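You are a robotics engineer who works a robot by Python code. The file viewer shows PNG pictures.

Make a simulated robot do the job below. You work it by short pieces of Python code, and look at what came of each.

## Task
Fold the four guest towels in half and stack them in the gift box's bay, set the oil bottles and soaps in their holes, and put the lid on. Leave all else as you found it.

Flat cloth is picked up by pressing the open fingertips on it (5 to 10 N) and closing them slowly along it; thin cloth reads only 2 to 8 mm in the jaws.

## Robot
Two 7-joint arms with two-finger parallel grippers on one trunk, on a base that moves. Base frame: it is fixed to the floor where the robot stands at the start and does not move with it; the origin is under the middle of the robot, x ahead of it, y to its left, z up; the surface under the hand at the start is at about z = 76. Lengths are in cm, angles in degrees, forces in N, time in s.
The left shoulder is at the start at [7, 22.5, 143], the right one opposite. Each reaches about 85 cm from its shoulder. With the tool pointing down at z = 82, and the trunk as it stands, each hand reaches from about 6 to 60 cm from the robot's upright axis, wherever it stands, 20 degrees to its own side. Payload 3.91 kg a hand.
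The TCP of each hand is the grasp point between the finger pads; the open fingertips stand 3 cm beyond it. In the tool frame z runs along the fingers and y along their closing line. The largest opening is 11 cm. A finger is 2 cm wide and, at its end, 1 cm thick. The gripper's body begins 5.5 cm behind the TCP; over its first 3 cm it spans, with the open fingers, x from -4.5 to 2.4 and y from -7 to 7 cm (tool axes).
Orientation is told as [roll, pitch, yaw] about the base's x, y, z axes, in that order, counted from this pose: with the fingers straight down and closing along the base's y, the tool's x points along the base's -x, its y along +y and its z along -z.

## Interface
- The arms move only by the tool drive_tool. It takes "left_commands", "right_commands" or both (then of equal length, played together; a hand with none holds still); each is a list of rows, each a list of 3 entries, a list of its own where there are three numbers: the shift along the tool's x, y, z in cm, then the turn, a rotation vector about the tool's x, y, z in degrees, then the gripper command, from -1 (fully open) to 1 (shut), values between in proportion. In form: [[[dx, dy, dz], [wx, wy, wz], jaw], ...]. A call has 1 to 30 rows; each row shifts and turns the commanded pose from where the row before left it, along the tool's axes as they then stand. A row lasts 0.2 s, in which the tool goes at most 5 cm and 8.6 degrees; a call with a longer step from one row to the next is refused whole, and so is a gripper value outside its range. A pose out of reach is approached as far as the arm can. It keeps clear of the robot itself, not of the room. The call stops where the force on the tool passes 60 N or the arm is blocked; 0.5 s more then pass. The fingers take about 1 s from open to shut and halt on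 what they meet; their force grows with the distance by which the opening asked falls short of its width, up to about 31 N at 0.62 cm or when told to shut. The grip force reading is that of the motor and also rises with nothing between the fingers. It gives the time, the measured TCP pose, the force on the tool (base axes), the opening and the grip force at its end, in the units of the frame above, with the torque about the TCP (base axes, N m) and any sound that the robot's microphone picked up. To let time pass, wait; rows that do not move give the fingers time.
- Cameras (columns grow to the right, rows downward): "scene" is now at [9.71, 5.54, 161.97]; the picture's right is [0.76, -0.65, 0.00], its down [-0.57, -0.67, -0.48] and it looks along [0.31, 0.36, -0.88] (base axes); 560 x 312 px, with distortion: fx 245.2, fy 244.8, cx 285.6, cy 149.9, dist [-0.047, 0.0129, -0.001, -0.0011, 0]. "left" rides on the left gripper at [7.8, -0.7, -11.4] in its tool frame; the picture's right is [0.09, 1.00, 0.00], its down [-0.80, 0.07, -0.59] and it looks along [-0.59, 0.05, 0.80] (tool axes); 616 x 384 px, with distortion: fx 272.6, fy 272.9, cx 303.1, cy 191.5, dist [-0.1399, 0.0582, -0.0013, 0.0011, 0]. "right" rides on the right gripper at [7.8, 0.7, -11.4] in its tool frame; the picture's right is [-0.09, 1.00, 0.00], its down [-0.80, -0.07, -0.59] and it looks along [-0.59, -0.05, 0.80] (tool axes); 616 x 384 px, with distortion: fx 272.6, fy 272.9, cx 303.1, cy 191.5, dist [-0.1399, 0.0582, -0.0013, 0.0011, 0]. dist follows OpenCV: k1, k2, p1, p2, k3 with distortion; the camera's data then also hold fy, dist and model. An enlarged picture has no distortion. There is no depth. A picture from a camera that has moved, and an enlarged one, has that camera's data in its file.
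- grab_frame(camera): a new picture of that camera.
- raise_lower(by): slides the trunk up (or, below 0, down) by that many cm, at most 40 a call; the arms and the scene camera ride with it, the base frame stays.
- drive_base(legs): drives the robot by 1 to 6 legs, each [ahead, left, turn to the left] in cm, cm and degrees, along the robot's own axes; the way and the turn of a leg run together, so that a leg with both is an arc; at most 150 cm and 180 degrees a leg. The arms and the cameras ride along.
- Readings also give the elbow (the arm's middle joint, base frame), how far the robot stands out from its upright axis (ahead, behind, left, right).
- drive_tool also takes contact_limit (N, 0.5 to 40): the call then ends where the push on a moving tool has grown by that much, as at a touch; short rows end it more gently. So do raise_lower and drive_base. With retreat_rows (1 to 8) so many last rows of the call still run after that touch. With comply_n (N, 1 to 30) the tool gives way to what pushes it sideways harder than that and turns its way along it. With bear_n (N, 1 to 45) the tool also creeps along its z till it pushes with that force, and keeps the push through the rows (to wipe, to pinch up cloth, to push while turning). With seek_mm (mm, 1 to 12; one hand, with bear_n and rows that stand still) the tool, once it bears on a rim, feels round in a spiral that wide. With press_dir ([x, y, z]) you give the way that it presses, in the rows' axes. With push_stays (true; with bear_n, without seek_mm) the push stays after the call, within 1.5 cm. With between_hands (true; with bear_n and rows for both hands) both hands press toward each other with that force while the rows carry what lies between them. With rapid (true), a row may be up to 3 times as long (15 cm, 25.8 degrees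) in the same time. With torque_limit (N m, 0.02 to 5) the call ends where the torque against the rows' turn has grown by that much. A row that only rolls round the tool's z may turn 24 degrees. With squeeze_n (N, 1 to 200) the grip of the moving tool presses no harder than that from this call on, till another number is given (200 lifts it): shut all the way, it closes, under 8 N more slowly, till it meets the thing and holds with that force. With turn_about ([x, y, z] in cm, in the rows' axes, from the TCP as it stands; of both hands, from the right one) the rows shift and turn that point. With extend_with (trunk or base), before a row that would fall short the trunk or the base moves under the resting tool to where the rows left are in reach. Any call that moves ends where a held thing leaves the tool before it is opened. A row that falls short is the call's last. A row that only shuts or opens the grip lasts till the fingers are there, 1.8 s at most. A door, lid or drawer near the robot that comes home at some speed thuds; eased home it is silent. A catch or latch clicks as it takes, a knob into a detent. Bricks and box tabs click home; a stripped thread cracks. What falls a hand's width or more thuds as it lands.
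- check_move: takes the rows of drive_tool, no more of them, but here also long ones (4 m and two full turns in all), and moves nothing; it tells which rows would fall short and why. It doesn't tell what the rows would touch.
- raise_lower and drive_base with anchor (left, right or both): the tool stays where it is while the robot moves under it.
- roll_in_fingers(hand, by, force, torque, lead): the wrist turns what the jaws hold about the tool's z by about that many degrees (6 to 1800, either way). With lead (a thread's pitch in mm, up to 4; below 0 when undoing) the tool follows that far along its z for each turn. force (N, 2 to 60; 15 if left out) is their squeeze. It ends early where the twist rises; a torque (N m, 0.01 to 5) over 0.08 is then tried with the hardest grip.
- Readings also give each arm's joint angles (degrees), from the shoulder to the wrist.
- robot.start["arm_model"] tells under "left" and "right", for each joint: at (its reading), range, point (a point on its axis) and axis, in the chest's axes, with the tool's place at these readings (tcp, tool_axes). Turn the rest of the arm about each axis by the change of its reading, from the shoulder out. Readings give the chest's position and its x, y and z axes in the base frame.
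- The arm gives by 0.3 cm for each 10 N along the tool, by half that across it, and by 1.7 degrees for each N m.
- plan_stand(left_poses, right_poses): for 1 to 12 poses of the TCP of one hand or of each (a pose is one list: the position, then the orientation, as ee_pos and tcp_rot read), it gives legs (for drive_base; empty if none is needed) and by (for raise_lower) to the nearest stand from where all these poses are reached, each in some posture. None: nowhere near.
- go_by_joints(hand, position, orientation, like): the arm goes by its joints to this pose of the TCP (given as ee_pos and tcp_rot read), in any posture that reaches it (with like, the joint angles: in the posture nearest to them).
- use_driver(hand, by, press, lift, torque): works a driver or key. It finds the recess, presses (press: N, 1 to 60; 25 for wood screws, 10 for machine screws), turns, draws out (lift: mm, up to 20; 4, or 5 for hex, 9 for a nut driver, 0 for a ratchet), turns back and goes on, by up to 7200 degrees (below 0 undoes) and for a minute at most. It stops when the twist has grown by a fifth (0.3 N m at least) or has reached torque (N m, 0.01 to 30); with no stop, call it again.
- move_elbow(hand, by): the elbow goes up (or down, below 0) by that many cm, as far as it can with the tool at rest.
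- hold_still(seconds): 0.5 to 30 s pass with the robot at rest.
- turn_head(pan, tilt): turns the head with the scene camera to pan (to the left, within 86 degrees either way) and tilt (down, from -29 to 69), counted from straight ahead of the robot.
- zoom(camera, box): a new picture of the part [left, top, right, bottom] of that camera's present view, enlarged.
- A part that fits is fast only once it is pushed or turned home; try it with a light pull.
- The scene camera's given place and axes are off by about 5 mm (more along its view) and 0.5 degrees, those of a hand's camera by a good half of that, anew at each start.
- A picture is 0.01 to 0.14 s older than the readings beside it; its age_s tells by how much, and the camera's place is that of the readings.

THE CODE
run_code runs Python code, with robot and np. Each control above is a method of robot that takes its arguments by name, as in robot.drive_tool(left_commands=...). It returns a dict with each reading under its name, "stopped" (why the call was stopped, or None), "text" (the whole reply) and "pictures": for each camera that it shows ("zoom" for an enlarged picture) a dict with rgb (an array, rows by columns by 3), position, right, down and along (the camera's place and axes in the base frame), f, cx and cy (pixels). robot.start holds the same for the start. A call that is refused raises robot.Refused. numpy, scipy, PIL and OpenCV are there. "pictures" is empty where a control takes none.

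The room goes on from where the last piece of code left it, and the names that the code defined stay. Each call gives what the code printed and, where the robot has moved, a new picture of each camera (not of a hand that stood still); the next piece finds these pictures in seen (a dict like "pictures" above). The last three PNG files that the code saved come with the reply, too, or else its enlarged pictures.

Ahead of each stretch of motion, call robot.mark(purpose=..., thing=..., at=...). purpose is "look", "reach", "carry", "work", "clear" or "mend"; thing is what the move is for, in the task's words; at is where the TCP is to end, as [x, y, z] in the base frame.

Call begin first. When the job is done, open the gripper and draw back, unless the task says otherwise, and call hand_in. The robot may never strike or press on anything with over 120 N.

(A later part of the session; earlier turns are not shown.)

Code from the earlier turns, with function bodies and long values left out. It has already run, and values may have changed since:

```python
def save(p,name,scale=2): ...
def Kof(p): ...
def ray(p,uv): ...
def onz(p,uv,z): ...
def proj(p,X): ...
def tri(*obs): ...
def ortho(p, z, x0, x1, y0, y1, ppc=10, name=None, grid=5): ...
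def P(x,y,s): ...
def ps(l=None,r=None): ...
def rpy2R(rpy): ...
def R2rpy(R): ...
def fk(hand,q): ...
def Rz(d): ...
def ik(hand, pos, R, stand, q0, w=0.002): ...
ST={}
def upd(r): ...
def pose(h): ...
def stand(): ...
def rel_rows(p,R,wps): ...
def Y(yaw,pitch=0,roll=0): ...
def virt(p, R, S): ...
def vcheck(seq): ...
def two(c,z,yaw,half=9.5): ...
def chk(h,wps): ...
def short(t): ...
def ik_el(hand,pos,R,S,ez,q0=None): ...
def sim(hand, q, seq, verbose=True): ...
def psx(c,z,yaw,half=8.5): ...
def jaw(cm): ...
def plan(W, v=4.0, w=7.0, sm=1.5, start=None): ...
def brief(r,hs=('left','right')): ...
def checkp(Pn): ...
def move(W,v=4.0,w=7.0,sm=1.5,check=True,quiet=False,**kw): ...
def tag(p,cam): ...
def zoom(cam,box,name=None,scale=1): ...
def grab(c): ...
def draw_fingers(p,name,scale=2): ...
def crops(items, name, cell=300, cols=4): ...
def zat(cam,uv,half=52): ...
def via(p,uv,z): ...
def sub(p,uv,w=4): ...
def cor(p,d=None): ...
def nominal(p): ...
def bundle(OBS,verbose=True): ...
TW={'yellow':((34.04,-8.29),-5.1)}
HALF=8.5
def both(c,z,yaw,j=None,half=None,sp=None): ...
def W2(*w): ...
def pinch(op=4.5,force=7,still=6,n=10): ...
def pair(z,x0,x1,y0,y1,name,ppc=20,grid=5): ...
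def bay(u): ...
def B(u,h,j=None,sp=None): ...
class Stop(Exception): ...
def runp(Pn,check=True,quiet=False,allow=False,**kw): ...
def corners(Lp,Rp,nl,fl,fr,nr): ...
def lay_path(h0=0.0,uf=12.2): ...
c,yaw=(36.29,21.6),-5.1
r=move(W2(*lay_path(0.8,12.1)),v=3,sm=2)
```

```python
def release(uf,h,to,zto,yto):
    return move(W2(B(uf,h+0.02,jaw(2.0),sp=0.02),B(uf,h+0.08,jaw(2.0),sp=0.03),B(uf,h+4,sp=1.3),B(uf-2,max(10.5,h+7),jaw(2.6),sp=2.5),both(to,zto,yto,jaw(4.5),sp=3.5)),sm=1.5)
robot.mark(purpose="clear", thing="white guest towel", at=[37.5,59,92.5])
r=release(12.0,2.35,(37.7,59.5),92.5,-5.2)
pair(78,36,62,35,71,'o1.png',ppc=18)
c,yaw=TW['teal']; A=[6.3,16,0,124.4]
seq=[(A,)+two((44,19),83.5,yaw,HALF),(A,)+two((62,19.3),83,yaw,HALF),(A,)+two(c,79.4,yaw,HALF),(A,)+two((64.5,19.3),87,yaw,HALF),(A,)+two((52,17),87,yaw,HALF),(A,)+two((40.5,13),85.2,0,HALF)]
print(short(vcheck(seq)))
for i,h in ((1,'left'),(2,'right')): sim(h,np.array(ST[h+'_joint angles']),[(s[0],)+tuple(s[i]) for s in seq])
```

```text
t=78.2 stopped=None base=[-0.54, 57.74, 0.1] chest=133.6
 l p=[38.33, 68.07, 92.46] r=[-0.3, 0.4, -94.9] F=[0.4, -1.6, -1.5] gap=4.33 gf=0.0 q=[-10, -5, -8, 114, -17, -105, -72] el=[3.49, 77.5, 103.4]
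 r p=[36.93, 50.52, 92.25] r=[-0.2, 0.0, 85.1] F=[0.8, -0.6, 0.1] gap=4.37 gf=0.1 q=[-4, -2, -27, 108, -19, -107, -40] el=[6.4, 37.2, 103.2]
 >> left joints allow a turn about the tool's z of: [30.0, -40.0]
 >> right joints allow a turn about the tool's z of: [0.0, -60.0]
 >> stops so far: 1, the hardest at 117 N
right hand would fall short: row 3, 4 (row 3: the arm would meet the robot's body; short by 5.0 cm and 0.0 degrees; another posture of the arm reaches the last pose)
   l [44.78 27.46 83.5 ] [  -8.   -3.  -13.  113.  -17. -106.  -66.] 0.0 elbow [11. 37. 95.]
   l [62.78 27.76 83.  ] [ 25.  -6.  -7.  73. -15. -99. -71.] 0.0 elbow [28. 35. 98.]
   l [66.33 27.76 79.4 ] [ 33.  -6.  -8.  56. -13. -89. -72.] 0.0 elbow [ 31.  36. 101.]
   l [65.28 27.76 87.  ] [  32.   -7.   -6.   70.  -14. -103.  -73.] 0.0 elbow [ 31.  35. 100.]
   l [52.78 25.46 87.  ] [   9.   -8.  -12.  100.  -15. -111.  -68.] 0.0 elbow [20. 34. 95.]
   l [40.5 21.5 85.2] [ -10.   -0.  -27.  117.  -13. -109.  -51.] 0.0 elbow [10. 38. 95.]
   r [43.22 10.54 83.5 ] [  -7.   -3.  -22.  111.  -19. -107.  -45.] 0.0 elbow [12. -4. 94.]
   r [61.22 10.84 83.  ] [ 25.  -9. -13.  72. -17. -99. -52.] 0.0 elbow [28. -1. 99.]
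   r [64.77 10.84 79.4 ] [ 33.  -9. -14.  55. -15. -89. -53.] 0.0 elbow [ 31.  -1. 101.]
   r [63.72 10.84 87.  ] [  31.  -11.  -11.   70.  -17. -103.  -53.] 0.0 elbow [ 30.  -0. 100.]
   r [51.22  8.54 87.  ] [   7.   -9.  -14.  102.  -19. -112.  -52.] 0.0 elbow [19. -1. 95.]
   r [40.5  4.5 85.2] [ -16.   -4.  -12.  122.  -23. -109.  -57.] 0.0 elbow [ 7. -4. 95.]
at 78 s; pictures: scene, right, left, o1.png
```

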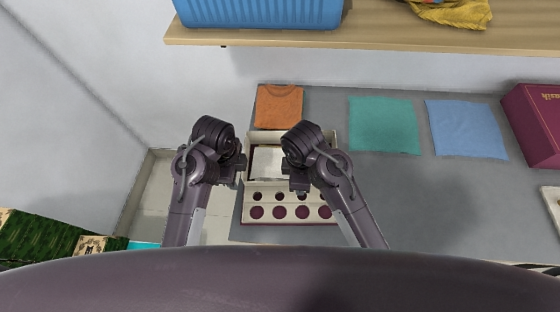

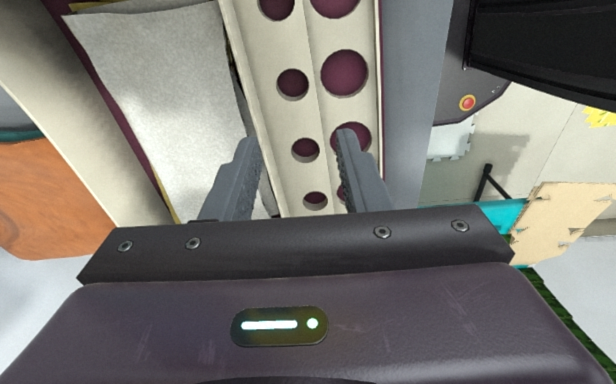

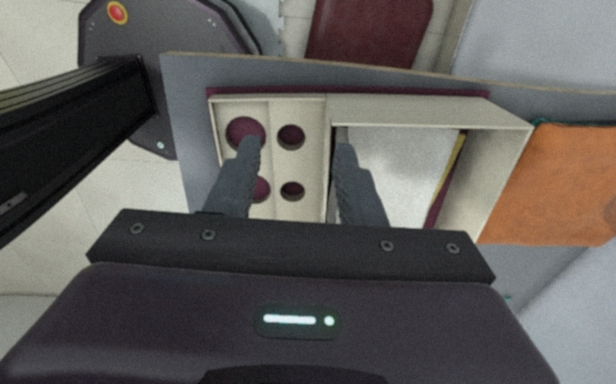

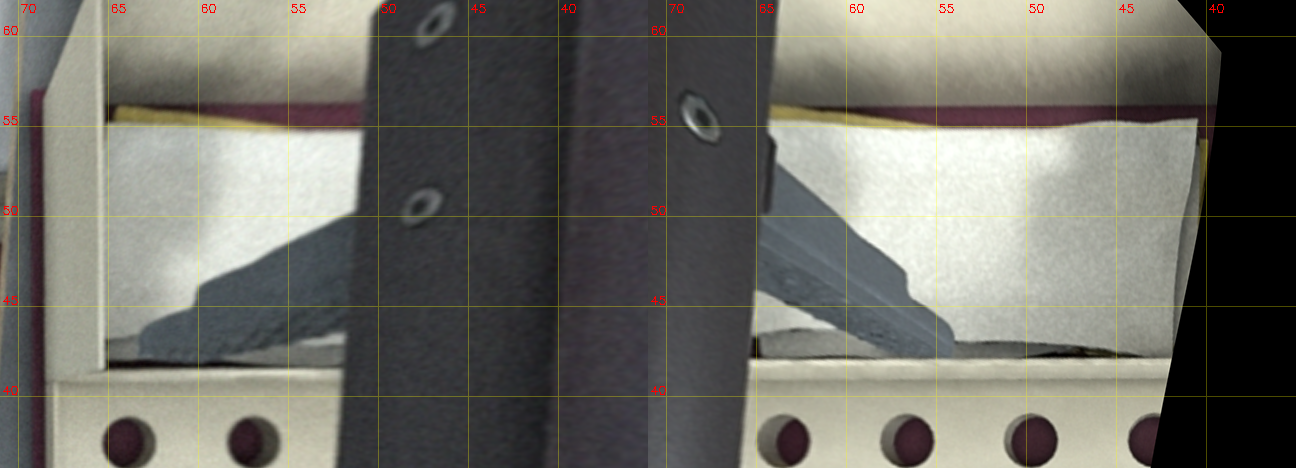

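```python
def margin(A,c,yaw,half,zs=(83,79.4,87)):
    out=[]
    for dy in (0,-2,2,-4,4):
        u=Rz(A[2])@np.array([0,dy,0]); cc=(c[0]+u[0],c[1]+u[1]); m=(A[0]+38*np.cos(np.radians(A[2])),A[1]+38*np.sin(np.radians(A[2])))
        seq=[(A,)+two(m,A[3]-42,A[2]-2,half)]+[(A,)+two(cc,z,yaw,half) for z in zs]
        t=vcheck(seq); out.append((dy,'ok' if 'short' not in t else ('L' if 'left' in t else '')+('R' if 'right' in t else '')))
    return out
for A in ([4,19.5,0,124.4],[5,18,2,124.4],[6,16,4,124.4],[4,20,0,126],[4,20,0,122]):
    for half in (8.5,10):
        print(A,half,margin(A,c,yaw,half))
```

```text
[4, 19.5, 0, 124.4] 8.5 [(0, 'ok'), (-2, 'ok'), (2, 'ok'), (-4, 'ok'), (4, 'ok')]
[4, 19.5, 0, 124.4] 10 [(0, 'ok'), (-2, 'ok'), (2, 'ok'), (-4, 'ok'), (4, 'ok')]
[5, 18, 2, 124.4] 8.5 [(0, 'ok'), (-2, 'ok'), (2, 'ok'), (-4, 'ok'), (4, 'ok')]
[5, 18, 2, 124.4] 10 [(0, 'ok'), (-2, 'ok'), (2, 'ok'), (-4, 'ok'), (4, 'ok')]
[6, 16, 4, 124.4] 8.5 [(0, 'ok'), (-2, 'ok'), (2, 'ok'), (-4, 'ok'), (4, 'ok')]
[6, 16, 4, 124.4] 10 [(0, 'ok'), (-2, 'ok'), (2, 'ok'), (-4, 'ok'), (4, 'ok')]
[4, 20, 0, 126] 8.5 [(0, 'ok'), (-2, 'ok'), (2, 'ok'), (-4, 'ok'), (4, 'ok')]
[4, 20, 0, 126] 10 [(0, 'ok'), (-2, 'ok'), (2, 'ok'), (-4, 'ok'), (4, 'ok')]
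[4, 20, 0, 122] 8.5 [(0, 'ok'), (-2, 'ok'), (2, 'ok'), (-4, 'ok'), (4, 'ok')]
[4, 20, 0, 122] 10 [(0, 'ok'), (-2, 'ok'), (2, 'ok'), (-4, 'ok'), (4, 'ok')]
at 78 s; pictures: scene
```

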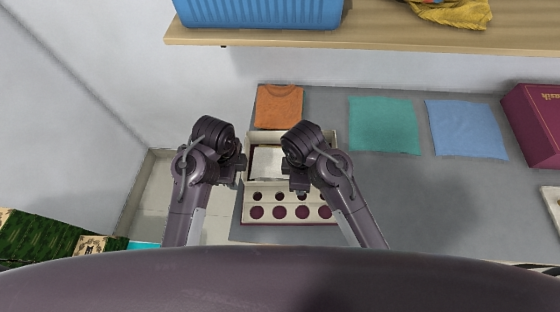

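```python
c,yaw=TW['teal']
robot.mark(purpose="reach", thing="teal guest towel", at=[c[0],c[1],79.4])
r=upd(robot.drive_base(legs=[[-3,-27.7,0],[7.3,-10.7,0]])); brief(r); print(ST['chest position'],ST['chest axes'])
assert not r['stopped']
r=upd(robot.raise_lower(by=-9)); brief(r)
Pn=plan(W2(both((c[0]-2,c[1]),83,yaw,jaw(4.5),sp=3.5),both(c,81.5,yaw,sp=1.5),both(c,80.0,yaw,sp=1.0)),sm=2); print(short(checkp(Pn)))
pair(76.37,48,82,2,36,'o1.png',ppc=18)
```

```text
t=81.8 stopped=None base=[3.97, 19.98, 0.2] chest=133.2
 l p=[42.77, 30.07, 92.43] r=[-0.4, 0.0, -95.0] F=[0.8, -1.5, -0.7] gap=4.33 gf=0.2 q=[-7, -3, -15, 112, -17, -107, -65] el=[9.2, 40.1, 103.3]
 r p=[41.35, 12.9, 92.2] r=[0.1, -0.1, 84.9] F=[2.9, -1.3, 0.6] gap=4.37 gf=0.0 q=[-8, -3, -20, 112, -20, -107, -47] el=[8.9, -0.2, 103.3]
 >> stops so far: 1, the hardest at 117 N
[4.33, 19.84, 133.19] [[1.0, 0.0003, -0.0026], [-0.0003, 1.0, 0.0002], [0.0026, -0.0002, 1.0]]
t=83.4 stopped=None base=[3.96, 19.99, 0.2] chest=124.2
 l p=[42.72, 30.14, 83.47] r=[-0.3, -0.1, -95.0] F=[1.0, -2.2, -0.8] gap=4.33 gf=0.1 q=[-7, -3, -15, 112, -17, -107, -65] el=[9.2, 40.1, 94.3]
 r p=[41.34, 12.97, 83.31] r=[0.1, -0.1, 84.9] F=[0.5, -2.3, 1.3] gap=4.37 gf=0.1 q=[-8, -3, -20, 112, -20, -107, -47] el=[8.9, -0.2, 94.4]
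 >> stops so far: 1, the hardest at 117 N
every row is in reach
at 83 s; pictures: scene, right, left, o1.png
```

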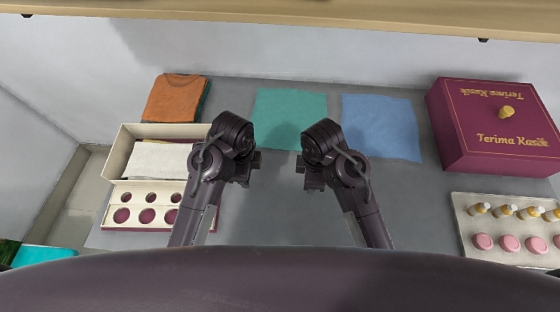

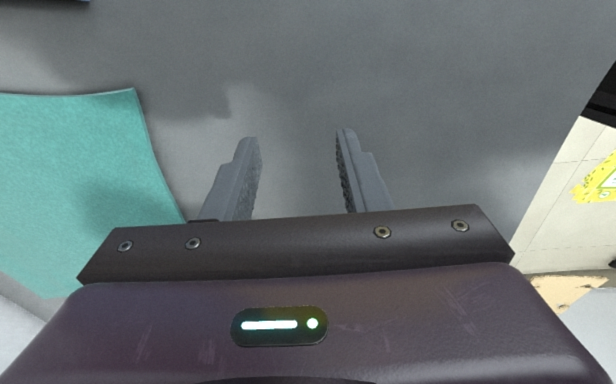

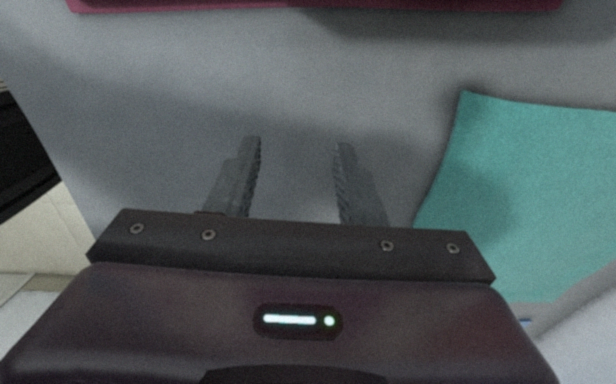

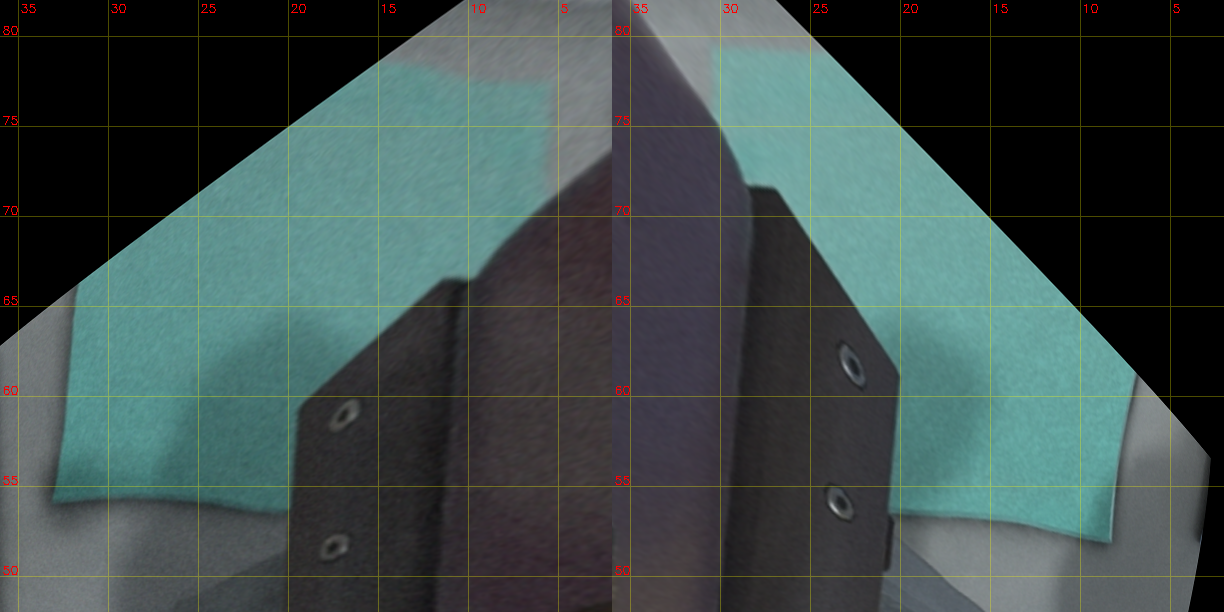

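```python
r=runp(Pn)
assert min(ST['left_joint angles'][3],ST['right_joint angles'][3])>35
robot.mark(purpose="work", thing="teal guest towel (pinch along its middle line)", at=[c[0],c[1],79.4])
r=pinch(still=4,n=9)
pair(76.35,49,81,3,36,'o1.png')
```

```text
t=86.8 stopped=None base=[3.96, 19.98, 0.2] chest=124.2
 l p=[66.41, 27.75, 79.92] r=[-0.2, 0.0, -95.1] F=[0.5, -2.2, -0.3] gap=4.33 gf=0.0 q=[40, -8, -11, 46, -13, -87, -68] el=[31.7, 37.7, 103.0]
 r p=[64.73, 10.76, 79.84] r=[0.1, -0.1, 84.9] F=[-0.6, -2.6, -0.1] gap=4.37 gf=0.0 q=[35, -7, -10, 54, -17, -90, -56] el=[29.8, 1.3, 101.1]
 >> left joints allow a turn about the tool's z of: [160.0, -100.0]
 >> right joints allow a turn about the tool's z of: [120.0, -180.0]
 >> stops so far: 1, the hardest at 117 N
t=97.2 stopped=None base=[3.96, 19.98, 0.2] chest=124.2
 l p=[66.28, 27.71, 79.33] r=[0.2, -0.2, -95.4] F=[-1.7, -1.9, 6.4] gap=0.44 gf=31.5 q=[41, -8, -11, 44, -13, -85, -69] el=[31.8, 37.7, 103.1]
 r p=[64.75, 10.78, 79.37] r=[0.0, -0.2, 85.1] F=[-2.8, 1.5, 7.8] gap=0.70 gf=14.6 q=[36, -7, -10, 52, -17, -88, -56] el=[30.1, 1.3, 101.4]
 >> left joints allow a turn about the tool's z of: [150.0, -90.0]
 >> right joints allow a turn about the tool's z of: [120.0, -180.0]
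 >> stops so far: 1, the hardest at 117 N
at 97 s; pictures: scene, right, left, o1.png
```

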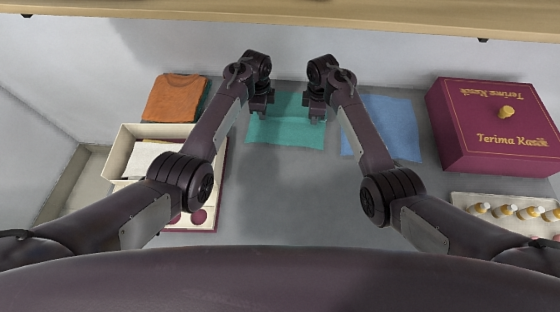

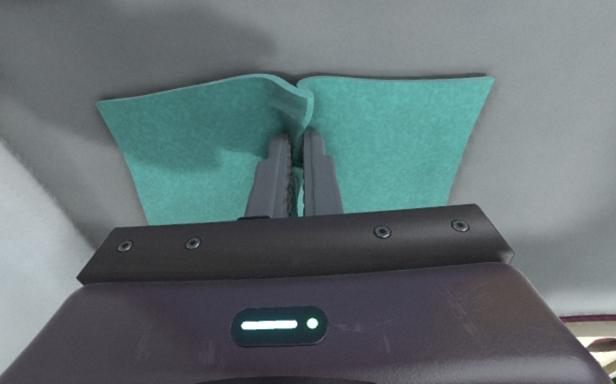

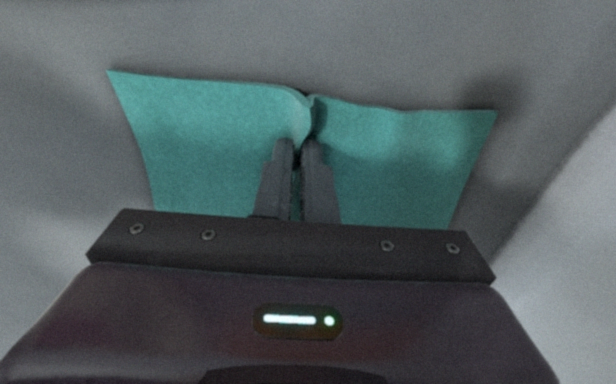

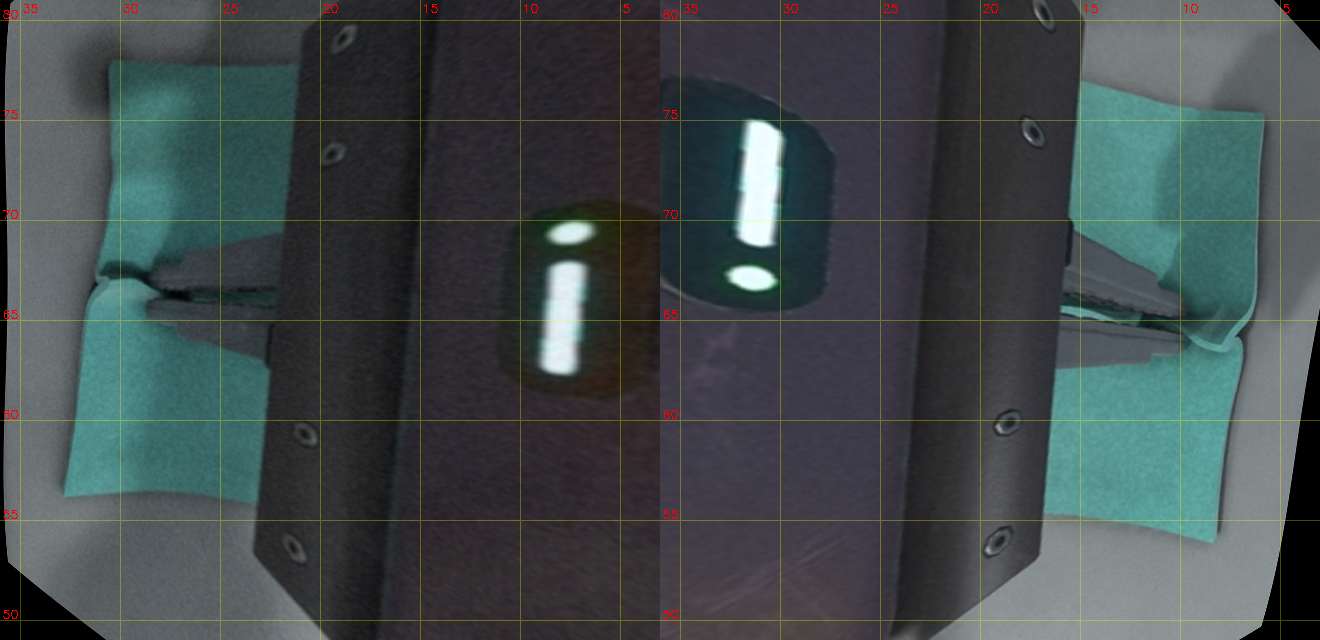

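```python
robot.mark(purpose="work", thing="teal guest towel (lift so it folds in half)", at=[38.5,17,94.2])
r=move(W2(both(c,82,yaw,sp=1.2),both((c[0]-1,c[1]),88,yaw,sp=2),both((53,18),87.5,-3,sp=2.5),both((38.6,17),85.2,0,sp=2.8)),v=2,sm=2)
assert ST['left_finger_gap']>0.25 and ST['right_finger_gap']>0.25
r=upd(robot.raise_lower(by=9)); brief(r)
zoom('scene',[220,130,380,230],'z2.png',2);
```

```text
t=101.6 stopped=None base=[3.96, 19.98, 0.2] chest=124.2
 l p=[38.61, 25.43, 84.85] r=[-0.2, 0.2, -89.8] F=[1.7, -1.4, -1.0] gap=0.41 gf=31.4 q=[-7, 4, -31, 117, -1, -109, -57] el=[8.8, 43.5, 94.3]
 r p=[38.58, 8.59, 84.79] r=[0.3, 0.2, 89.7] F=[1.3, 0.9, 1.9] gap=0.44 gf=31.2 q=[-15, -3, -14, 121, -20, -109, -58] el=[5.2, -0.7, 94.8]
 >> left joints allow a turn about the tool's z of: [100.0, -20.0]
 >> right joints allow a turn about the tool's z of: [20.0, -40.0]
 >> stops so far: 1, the hardest at 117 N
t=103.4 stopped=None base=[3.96, 19.98, 0.2] chest=133.2
 l p=[38.6, 25.4, 93.77] r=[-0.2, 0.2, -89.8] F=[0.6, -2.0, 0.1] gap=0.41 gf=31.2 q=[-7, 4, -31, 117, -1, -109, -58] el=[8.9, 43.6, 103.2]
 r p=[38.5, 8.6, 93.7] r=[0.3, 0.2, 89.7] F=[1.3, -0.9, 0.3] gap=0.44 gf=30.7 q=[-15, -3, -14, 121, -20, -109, -57] el=[5.1, -0.7, 103.8]
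 >> stops so far: 1, the hardest at 117 N
at 104 s; pictures: scene, right, left, z2.png
```

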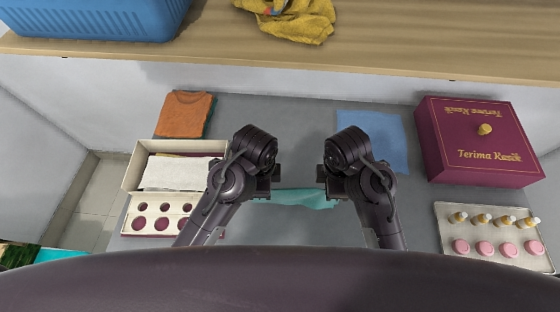

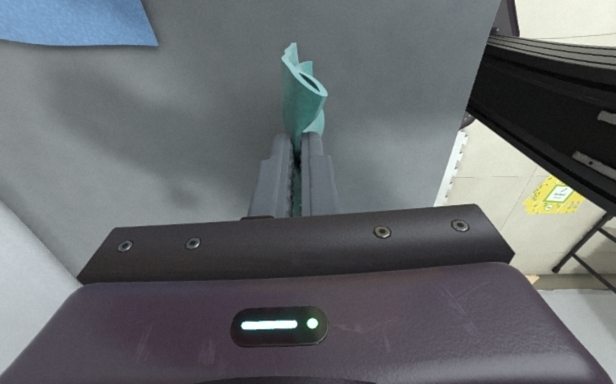

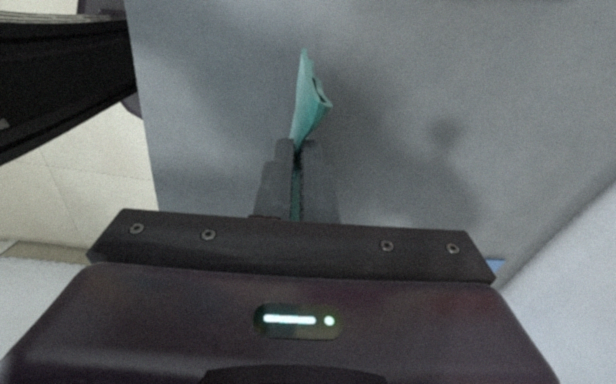

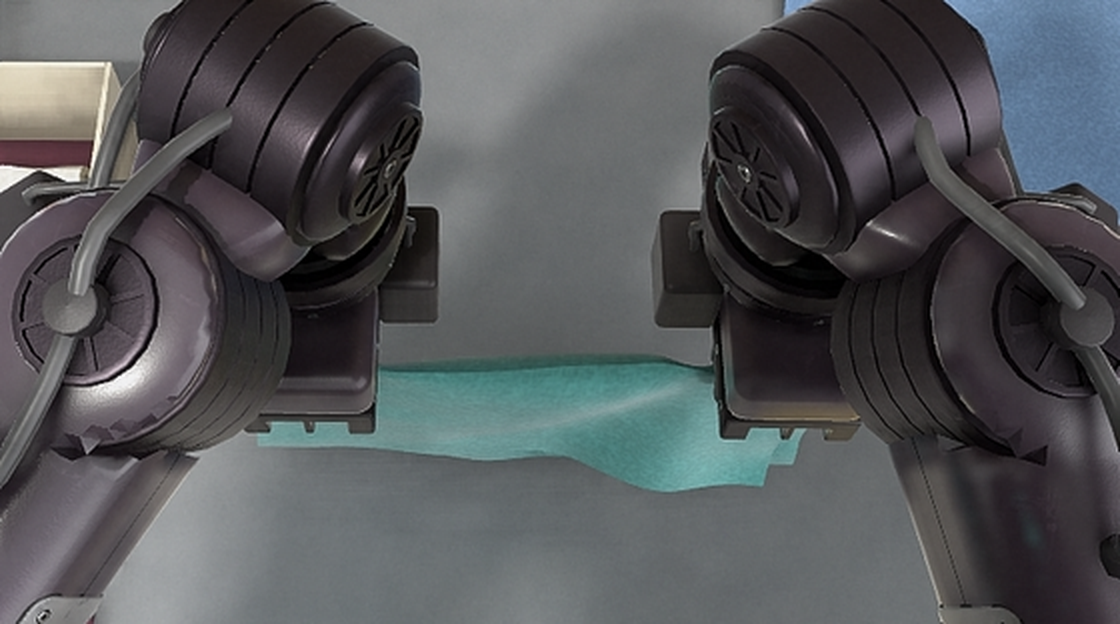

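```python
robot.mark(purpose="carry", thing="teal guest towel to the gift box's bay", at=[34,54,93.8])
r=upd(robot.drive_base(legs=[[-7.3,10,0],[3,27.6,0]])); brief(r); print(ST['chest position'],ST['chest axes'])
assert not r['stopped']
pair(78,26,62,35,71,'o2.png',ppc=18)
assert abs(ST['chest position'][1]-53)<2.5 and ST['chest position'][0]>-2
robot.mark(purpose="carry", thing="teal guest towel into the gift box's bay", at=[*bay(12.3),82.4])
r=move(W2(*lay_path(1.6,12.3)),v=3,sm=2)
pair(78.7,36,62,35,71,'o1.png',ppc=18)
zoom('scene',[225,120,345,200],'z2.png',2);
```

```text
t=108.2 stopped=None base=[-0.27, 57.66, 0.5] chest=133.6
 l p=[34.16, 63.23, 94.06] r=[0.1, 0.9, -89.6] F=[0.9, -2.4, -0.6] gap=0.41 gf=30.9 q=[-12, 4, -24, 120, 0, -107, -65] el=[2.1, 81.6, 103.5]
 r p=[34.07, 46.15, 93.86] r=[0.0, 0.4, 89.8] F=[2.5, 0.9, 1.5] gap=0.44 gf=30.9 q=[-11, 0, -22, 119, -20, -110, -49] el=[2.6, 36.0, 103.4]
 >> stops so far: 1, the hardest at 117 N
[-0.06, 52.71, 133.61] [[1.0, 0.0027, -0.002], [-0.0027, 0.9993, 0.0369], [0.0021, -0.0369, 0.9993]]
t=113.5 stopped=None base=[-0.27, 57.65, 0.4] chest=133.6
 l p=[53.46, 62.15, 82.45] r=[0.4, 0.4, -89.8] F=[-0.1, -7.7, 0.5] gap=0.44 gf=31.2 q=[20, -6, -14, 64, -6, -84, -68] el=[18.9, 76.3, 106.0]
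 r p=[53.39, 44.75, 82.53] r=[-0.1, 0.1, 90.3] F=[-1.5, 2.0, 2.9] gap=0.44 gf=31.0 q=[21, -3, -16, 66, -15, -87, -59] el=[19.3, 37.2, 106.0]
 >> left joints allow a turn about the tool's z of: [240.0, -20.0]
 >> right joints allow a turn about the tool's z of: [100.0, -240.0]
 >> stops so far: 1, the hardest at 117 N
at 114 s; pictures: scene, right, left, o2.png, o1.png, z2.png
```

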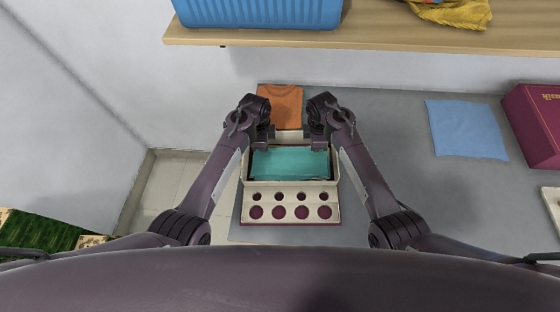

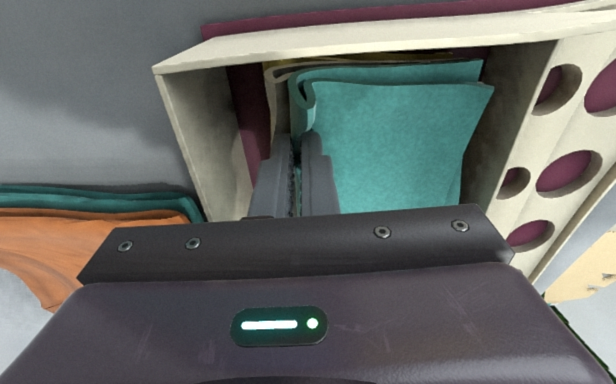

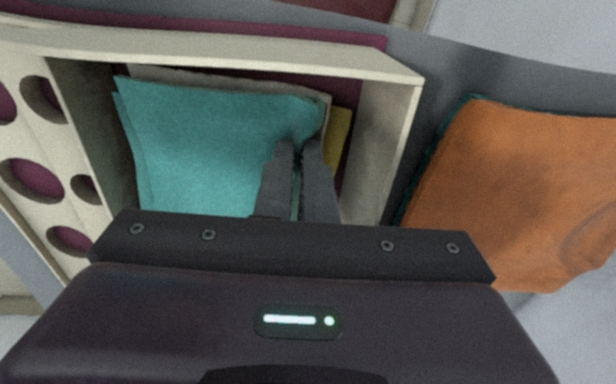

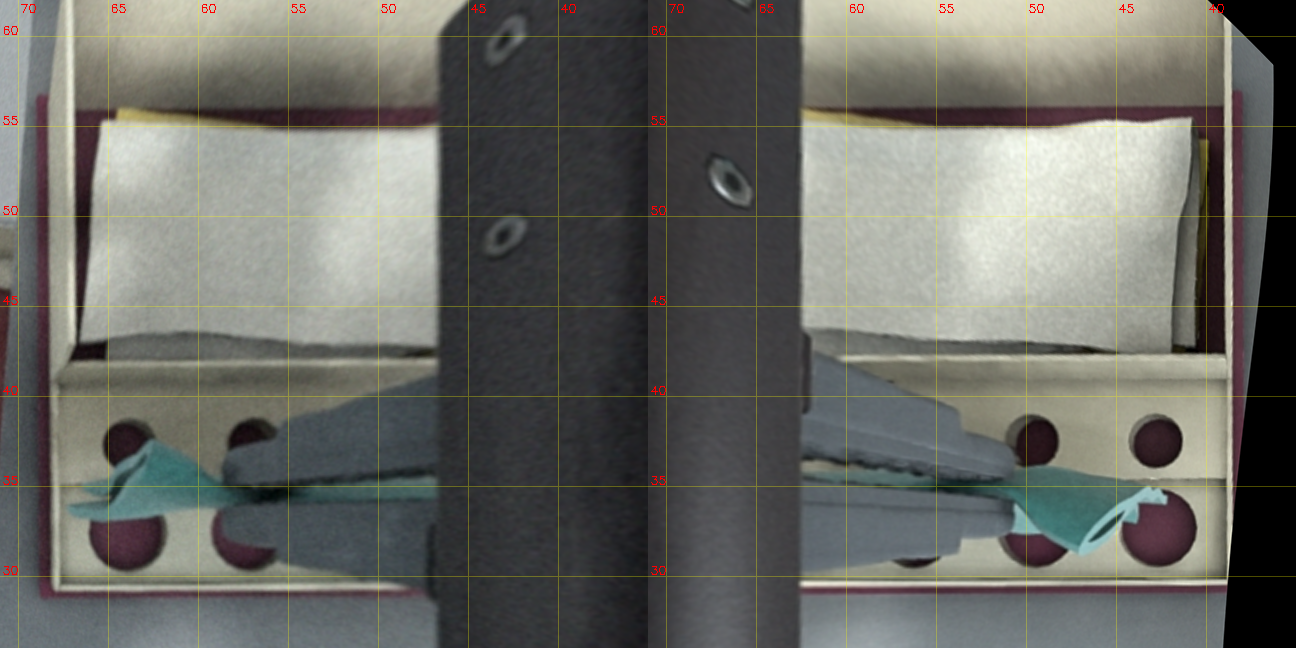

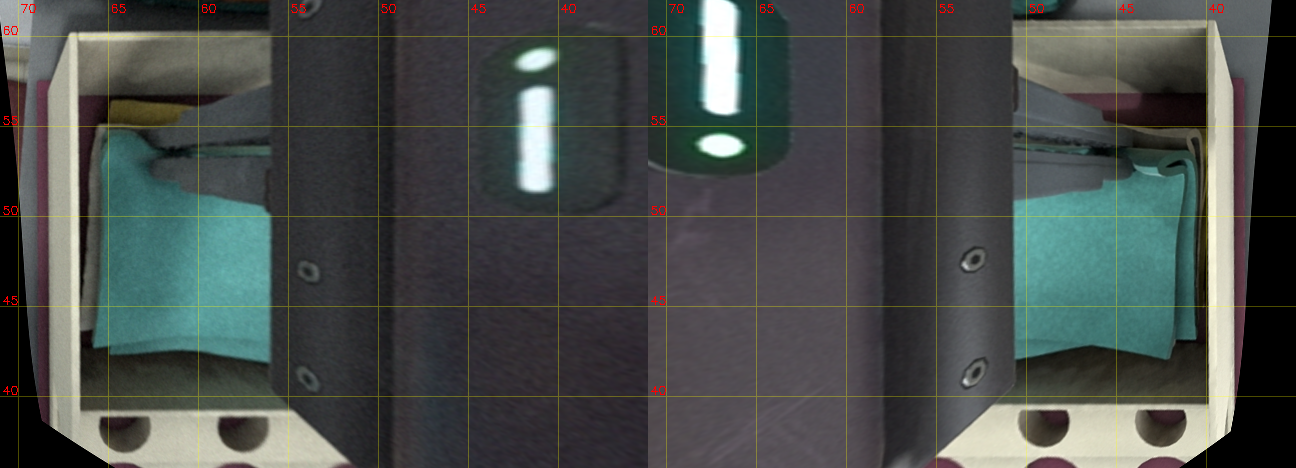

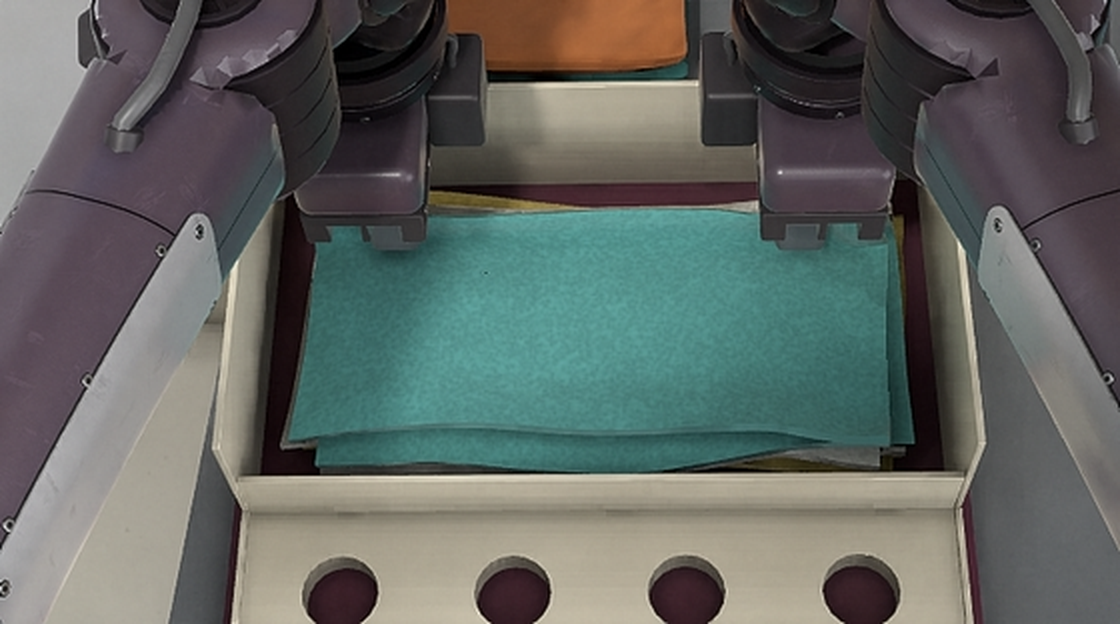

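```python
def release(uf,h,to,zto,yto,jto=None):
    return move(W2(B(uf,h+0.02,jaw(2.0),sp=0.02),B(uf,h+0.08,jaw(2.0),sp=0.03),B(uf+0.8,h+1.1,sp=0.8),B(uf+0.6,h+4,sp=1.3),B(uf-2,max(10.5,h+7),jaw(2.6),sp=2.5),both(to,zto,yto,jaw(4.5),sp=3.5)),sm=1.5)
robot.mark(purpose="clear", thing="teal guest towel", at=[38,56.5,92.5])
r=release(12.15,3.15,(38,56.5),92.5,-4)
pair(78.7,36,62,35,71,'o1.png',ppc=18)
c,yaw=TW['blue']
robot.mark(purpose="reach", thing="blue guest towel", at=[c[0],c[1],79.4])
r=upd(robot.drive_base(legs=[[-3.4,-24.5,0],[6.0,-43.5,0]])); brief(r); print(ST['chest position'],ST['chest axes'])
assert not r['stopped']
r=upd(robot.raise_lower(by=-9)); brief(r)
Pn=plan(W2(both((c[0]-2,c[1]),83,yaw,jaw(4.5),sp=3.5),both(c,81.5,yaw,sp=1.5),both(c,80.0,yaw,sp=1.0)),sm=2); print(short(checkp(Pn)))
pair(76.37,46,80,-28,6,'o2.png',ppc=18)
zoom('scene',[200,10,400,120],'z2.png',2);
```

```text
t=129.9 stopped=None base=[-0.27, 57.65, 0.4] chest=133.6
 l p=[38.53, 65.15, 92.53] r=[0.0, 0.3, -93.7] F=[-0.6, -1.4, -0.9] gap=4.59 gf=0.1 q=[-8, -1, -16, 112, -5, -105, -73] el=[4.5, 79.1, 103.2]
 r p=[37.41, 47.87, 92.42] r=[-0.2, 0.3, 85.8] F=[1.6, -1.4, 1.3] gap=4.37 gf=0.1 q=[-5, -2, -23, 110, -19, -108, -44] el=[5.9, 36.7, 103.21]
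 >> left joints allow a turn about the tool's z of: [60.0, -40.0]
 >> right joints allow a turn about the tool's z of: [10.0, -60.0]
 >> stops so far: 1, the hardest at 117 N
t=134.9 stopped=None base=[2.42, -10.07, 0.0] chest=133.2
 l p=[41.54, -2.84, 92.38] r=[-0.4, -0.5, -94.3] F=[-0.4, -1.5, 0.7] gap=4.59 gf=0.2 q=[-4, 0, -23, 110, -5, -107, -67] el=[9.2, 11.2, 103.1]
 r p=[40.4, -19.76, 92.35] r=[0.2, 0.4, 85.8] F=[-0.3, -2.1, 0.0] gap=4.37 gf=0.0 q=[-8, -3, -16, 113, -20, -107, -52] el=[7.2, -30.5, 103.3]
 >> stops so far: 1, the hardest at 117 N
[2.8, -10.35, 133.16] [[1.0, 0.0013, -0.0024], [-0.0013, 1.0, 0.0005], [0.0024, -0.0005, 1.0]]
t=136.6 stopped=None base=[2.42, -10.09, 0.0] chest=124.2
 l p=[41.49, -2.84, 83.48] r=[-0.3, -0.5, -94.3] F=[0.3, -0.3, -0.8] gap=4.59 gf=0.0 q=[-4, 0, -23, 110, -5, -107, -67] el=[9.2, 11.2, 94.2]
 r p=[40.36, -19.72, 83.47] r=[0.1, 0.4, 85.8] F=[-0.8, -1.2, 0.5] gap=4.37 gf=0.0 q=[-8, -3, -16, 113, -20, -107, -52] el=[7.2, -30.5, 94.3]
 >> stops so far: 1, the hardest at 117 N
every row is in reach
at 137 s; pictures: scene, right, left, o1.png, o2.png, z2.png
```

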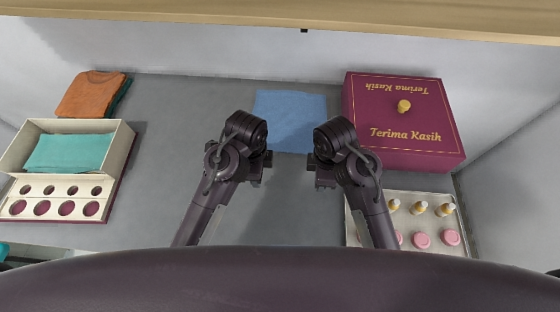

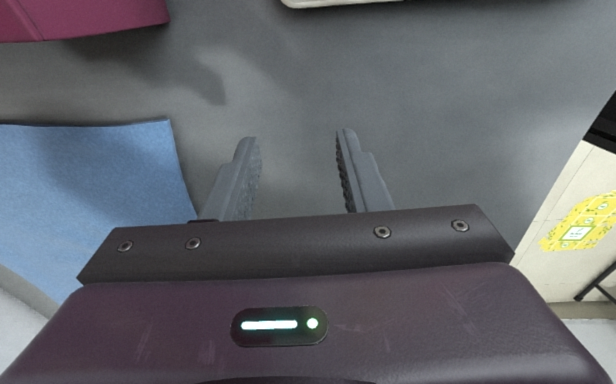

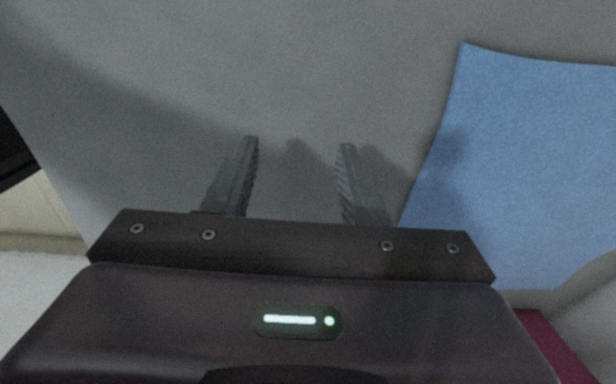

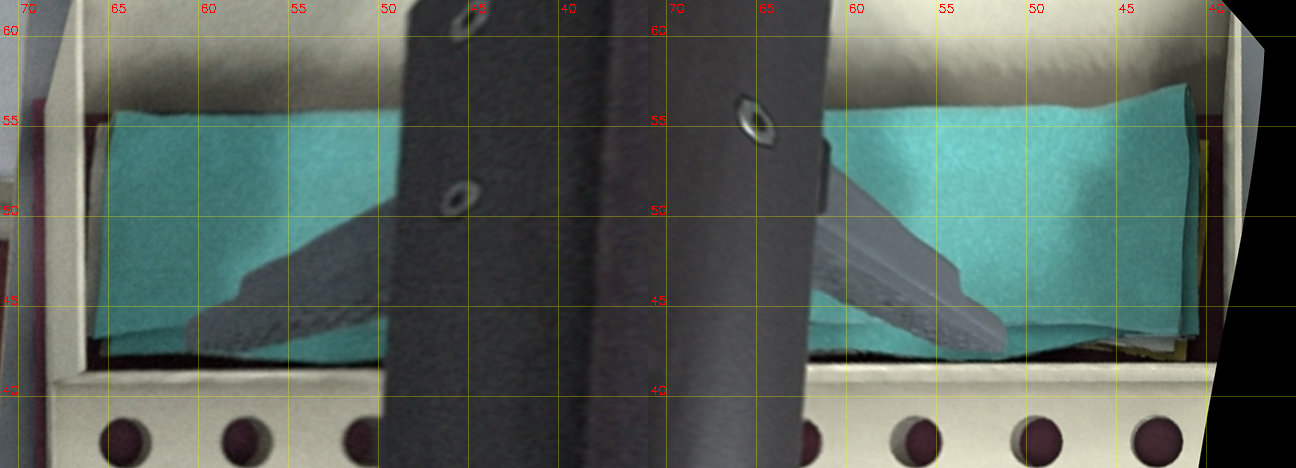

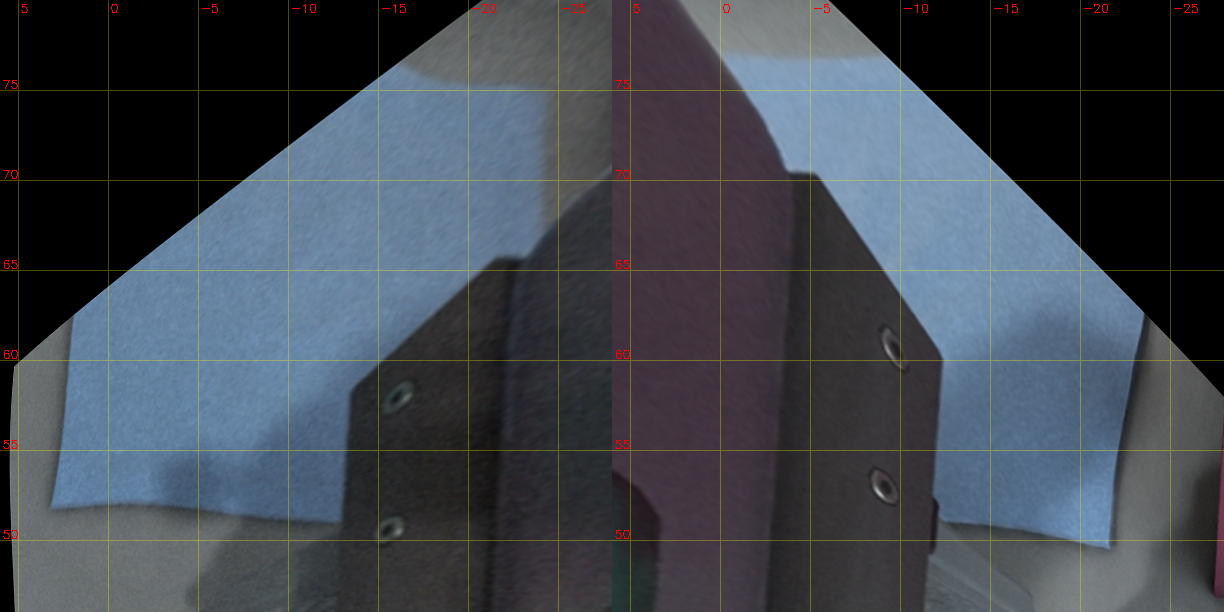

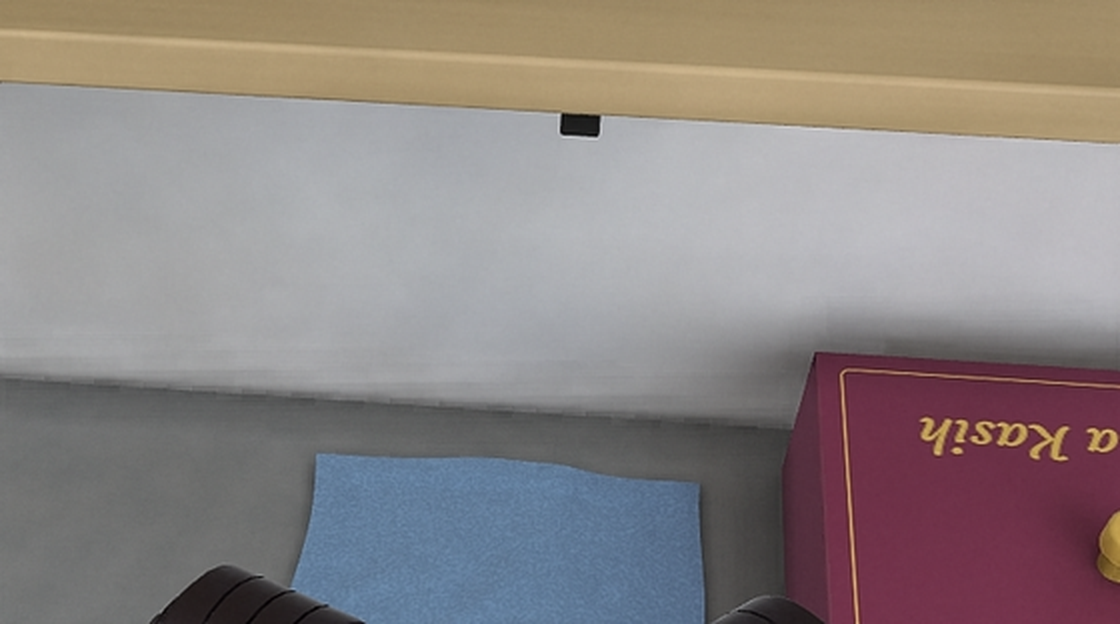

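```python
r=runp(Pn)
assert min(ST['left_joint angles'][3],ST['right_joint angles'][3])>35
robot.mark(purpose="work", thing="blue guest towel (pinch along its middle line)", at=[c[0],c[1],79.4])
r=pinch(still=4,n=9)
pair(76.35,47,79,-27,6,'o1.png')
```

```text
t=139.3 stopped=None base=[2.42, -10.09, 0.0] chest=124.2
 l p=[64.14, -2.04, 79.87] r=[0.0, 0.2, -95.3] F=[-0.4, -2.3, 0.8] gap=4.59 gf=0.1 q=[38, -8, -11, 51, -7, -89, -74] el=[29.0, 7.5, 101.9]
 r p=[62.59, -19.03, 79.86] r=[0.1, 0.0, 84.8] F=[1.7, -1.3, 0.5] gap=4.37 gf=0.0 q=[34, -7, -10, 56, -16, -91, -56] el=[27.7, -28.7, 100.6]
 >> left joints allow a turn about the tool's z of: [160.0, -90.0]
 >> right joints allow a turn about the tool's z of: [120.0, -240.0]
 >> stops so far: 1, the hardest at 117 N
t=144.4 stopped=None base=[2.42, -10.09, 0.0] chest=124.2
 l p=[64.1, -2.14, 79.29] r=[0.2, -0.2, -95.0] F=[-2.9, -3.2, 7.5] gap=0.44 gf=31.1 q=[38, -8, -11, 49, -7, -87, -74] el=[29.2, 7.4, 102.1]
 r p=[62.75, -19.01, 79.35] r=[-0.4, -0.4, 84.8] F=[1.5, -0.6, 7.5] gap=0.44 gf=30.6 q=[34, -7, -10, 55, -16, -89, -56] el=[27.9, -28.8, 100.8]
 >> left joints allow a turn about the tool's z of: [160.0, -80.0]
 >> right joints allow a turn about the tool's z of: [110.0, -240.0]
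 >> stops so far: 1, the hardest at 117 N
at 144 s; pictures: scene, right, left, o1.png
```

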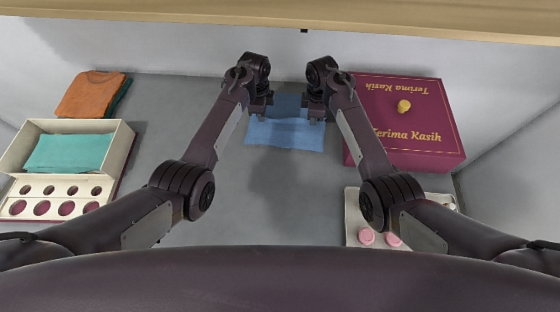

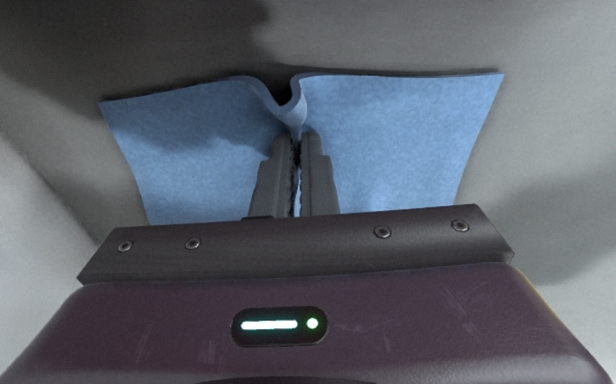

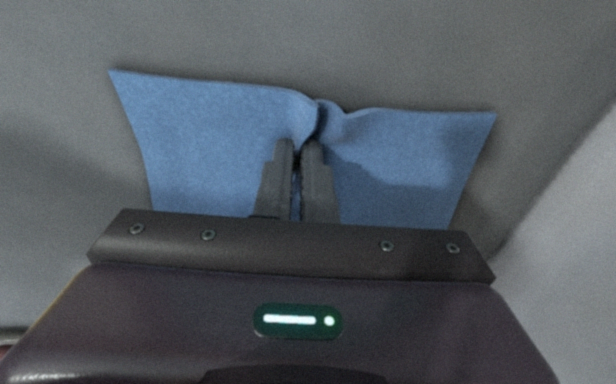

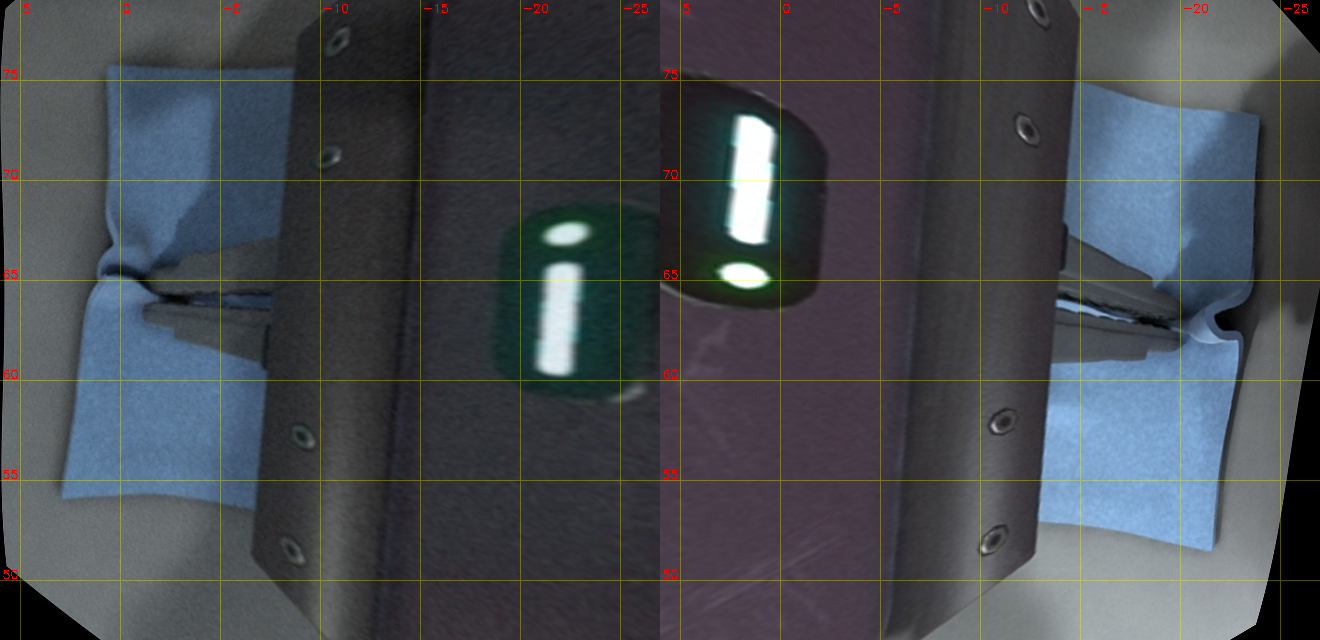

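```python
robot.mark(purpose="work", thing="blue guest towel (lift so it folds in half)", at=[37,-11,94])
r=move(W2(both(c,82,yaw,sp=1.2),both((c[0]-1.5,c[1]),83.8,yaw,sp=1.8),both((55,-10.8),87,-4,sp=2.2),both((49,-11),87.3,-3,sp=2.5),both((37.2,-11.5),85.3,0,sp=2.8)),v=2,sm=2)
assert ST['left_finger_gap']>0.25 and ST['right_finger_gap']>0.25
r=upd(robot.raise_lower(by=9)); brief(r)
ZT=zoom('scene',[335,165,475,250],'z1.png',2)
ZLid=zoom('scene',[335,75,485,190],'z3.png',2)
zoom('scene',[220,130,380,230],'z2.png',2);
```

```text
t=149.4 stopped=None base=[2.42, -10.09, 0.0] chest=124.2
 l p=[37.2, -2.85, 84.97] r=[-0.2, 0.0, -90.2] F=[-0.1, -3.6, -0.1] gap=0.41 gf=31.1 q=[-10, 2, -26, 119, -7, -109, -58] el=[6.0, 12.6, 94.3]
 r p=[37.11, -19.98, 85.08] r=[0.5, 0.3, 90.0] F=[1.9, 0.0, -0.3] gap=0.41 gf=31.1 q=[-11, 5, -24, 121, -1, -109, -64] el=[5.5, -34.4, 94.4]
 >> left joints allow a turn about the tool's z of: [80.0, -20.0]
 >> right joints allow a turn about the tool's z of: [20.0, -100.0]
 >> stops so far: 1, the hardest at 117 N
t=151.0 stopped=None base=[2.42, -10.09, 0.0] chest=133.2
 l p=[37.25, -2.81, 93.82] r=[-0.2, 0.1, -90.1] F=[-0.4, -3.0, -1.7] gap=0.41 gf=31.2 q=[-10, 3, -26, 119, -6, -109, -59] el=[6.0, 12.7, 103.3]
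 r p=[37.09, -19.94, 93.99] r=[0.5, 0.3, 90.1] F=[2.7, -0.2, 1.9] gap=0.41 gf=30.7 q=[-11, 5, -24, 121, -2, -109, -64] el=[5.5, -34.4, 103.5]
 >> stops so far: 1, the hardest at 117 N
at 153 s; pictures: scene, right, left, z1.png, z3.png, z2.png
```

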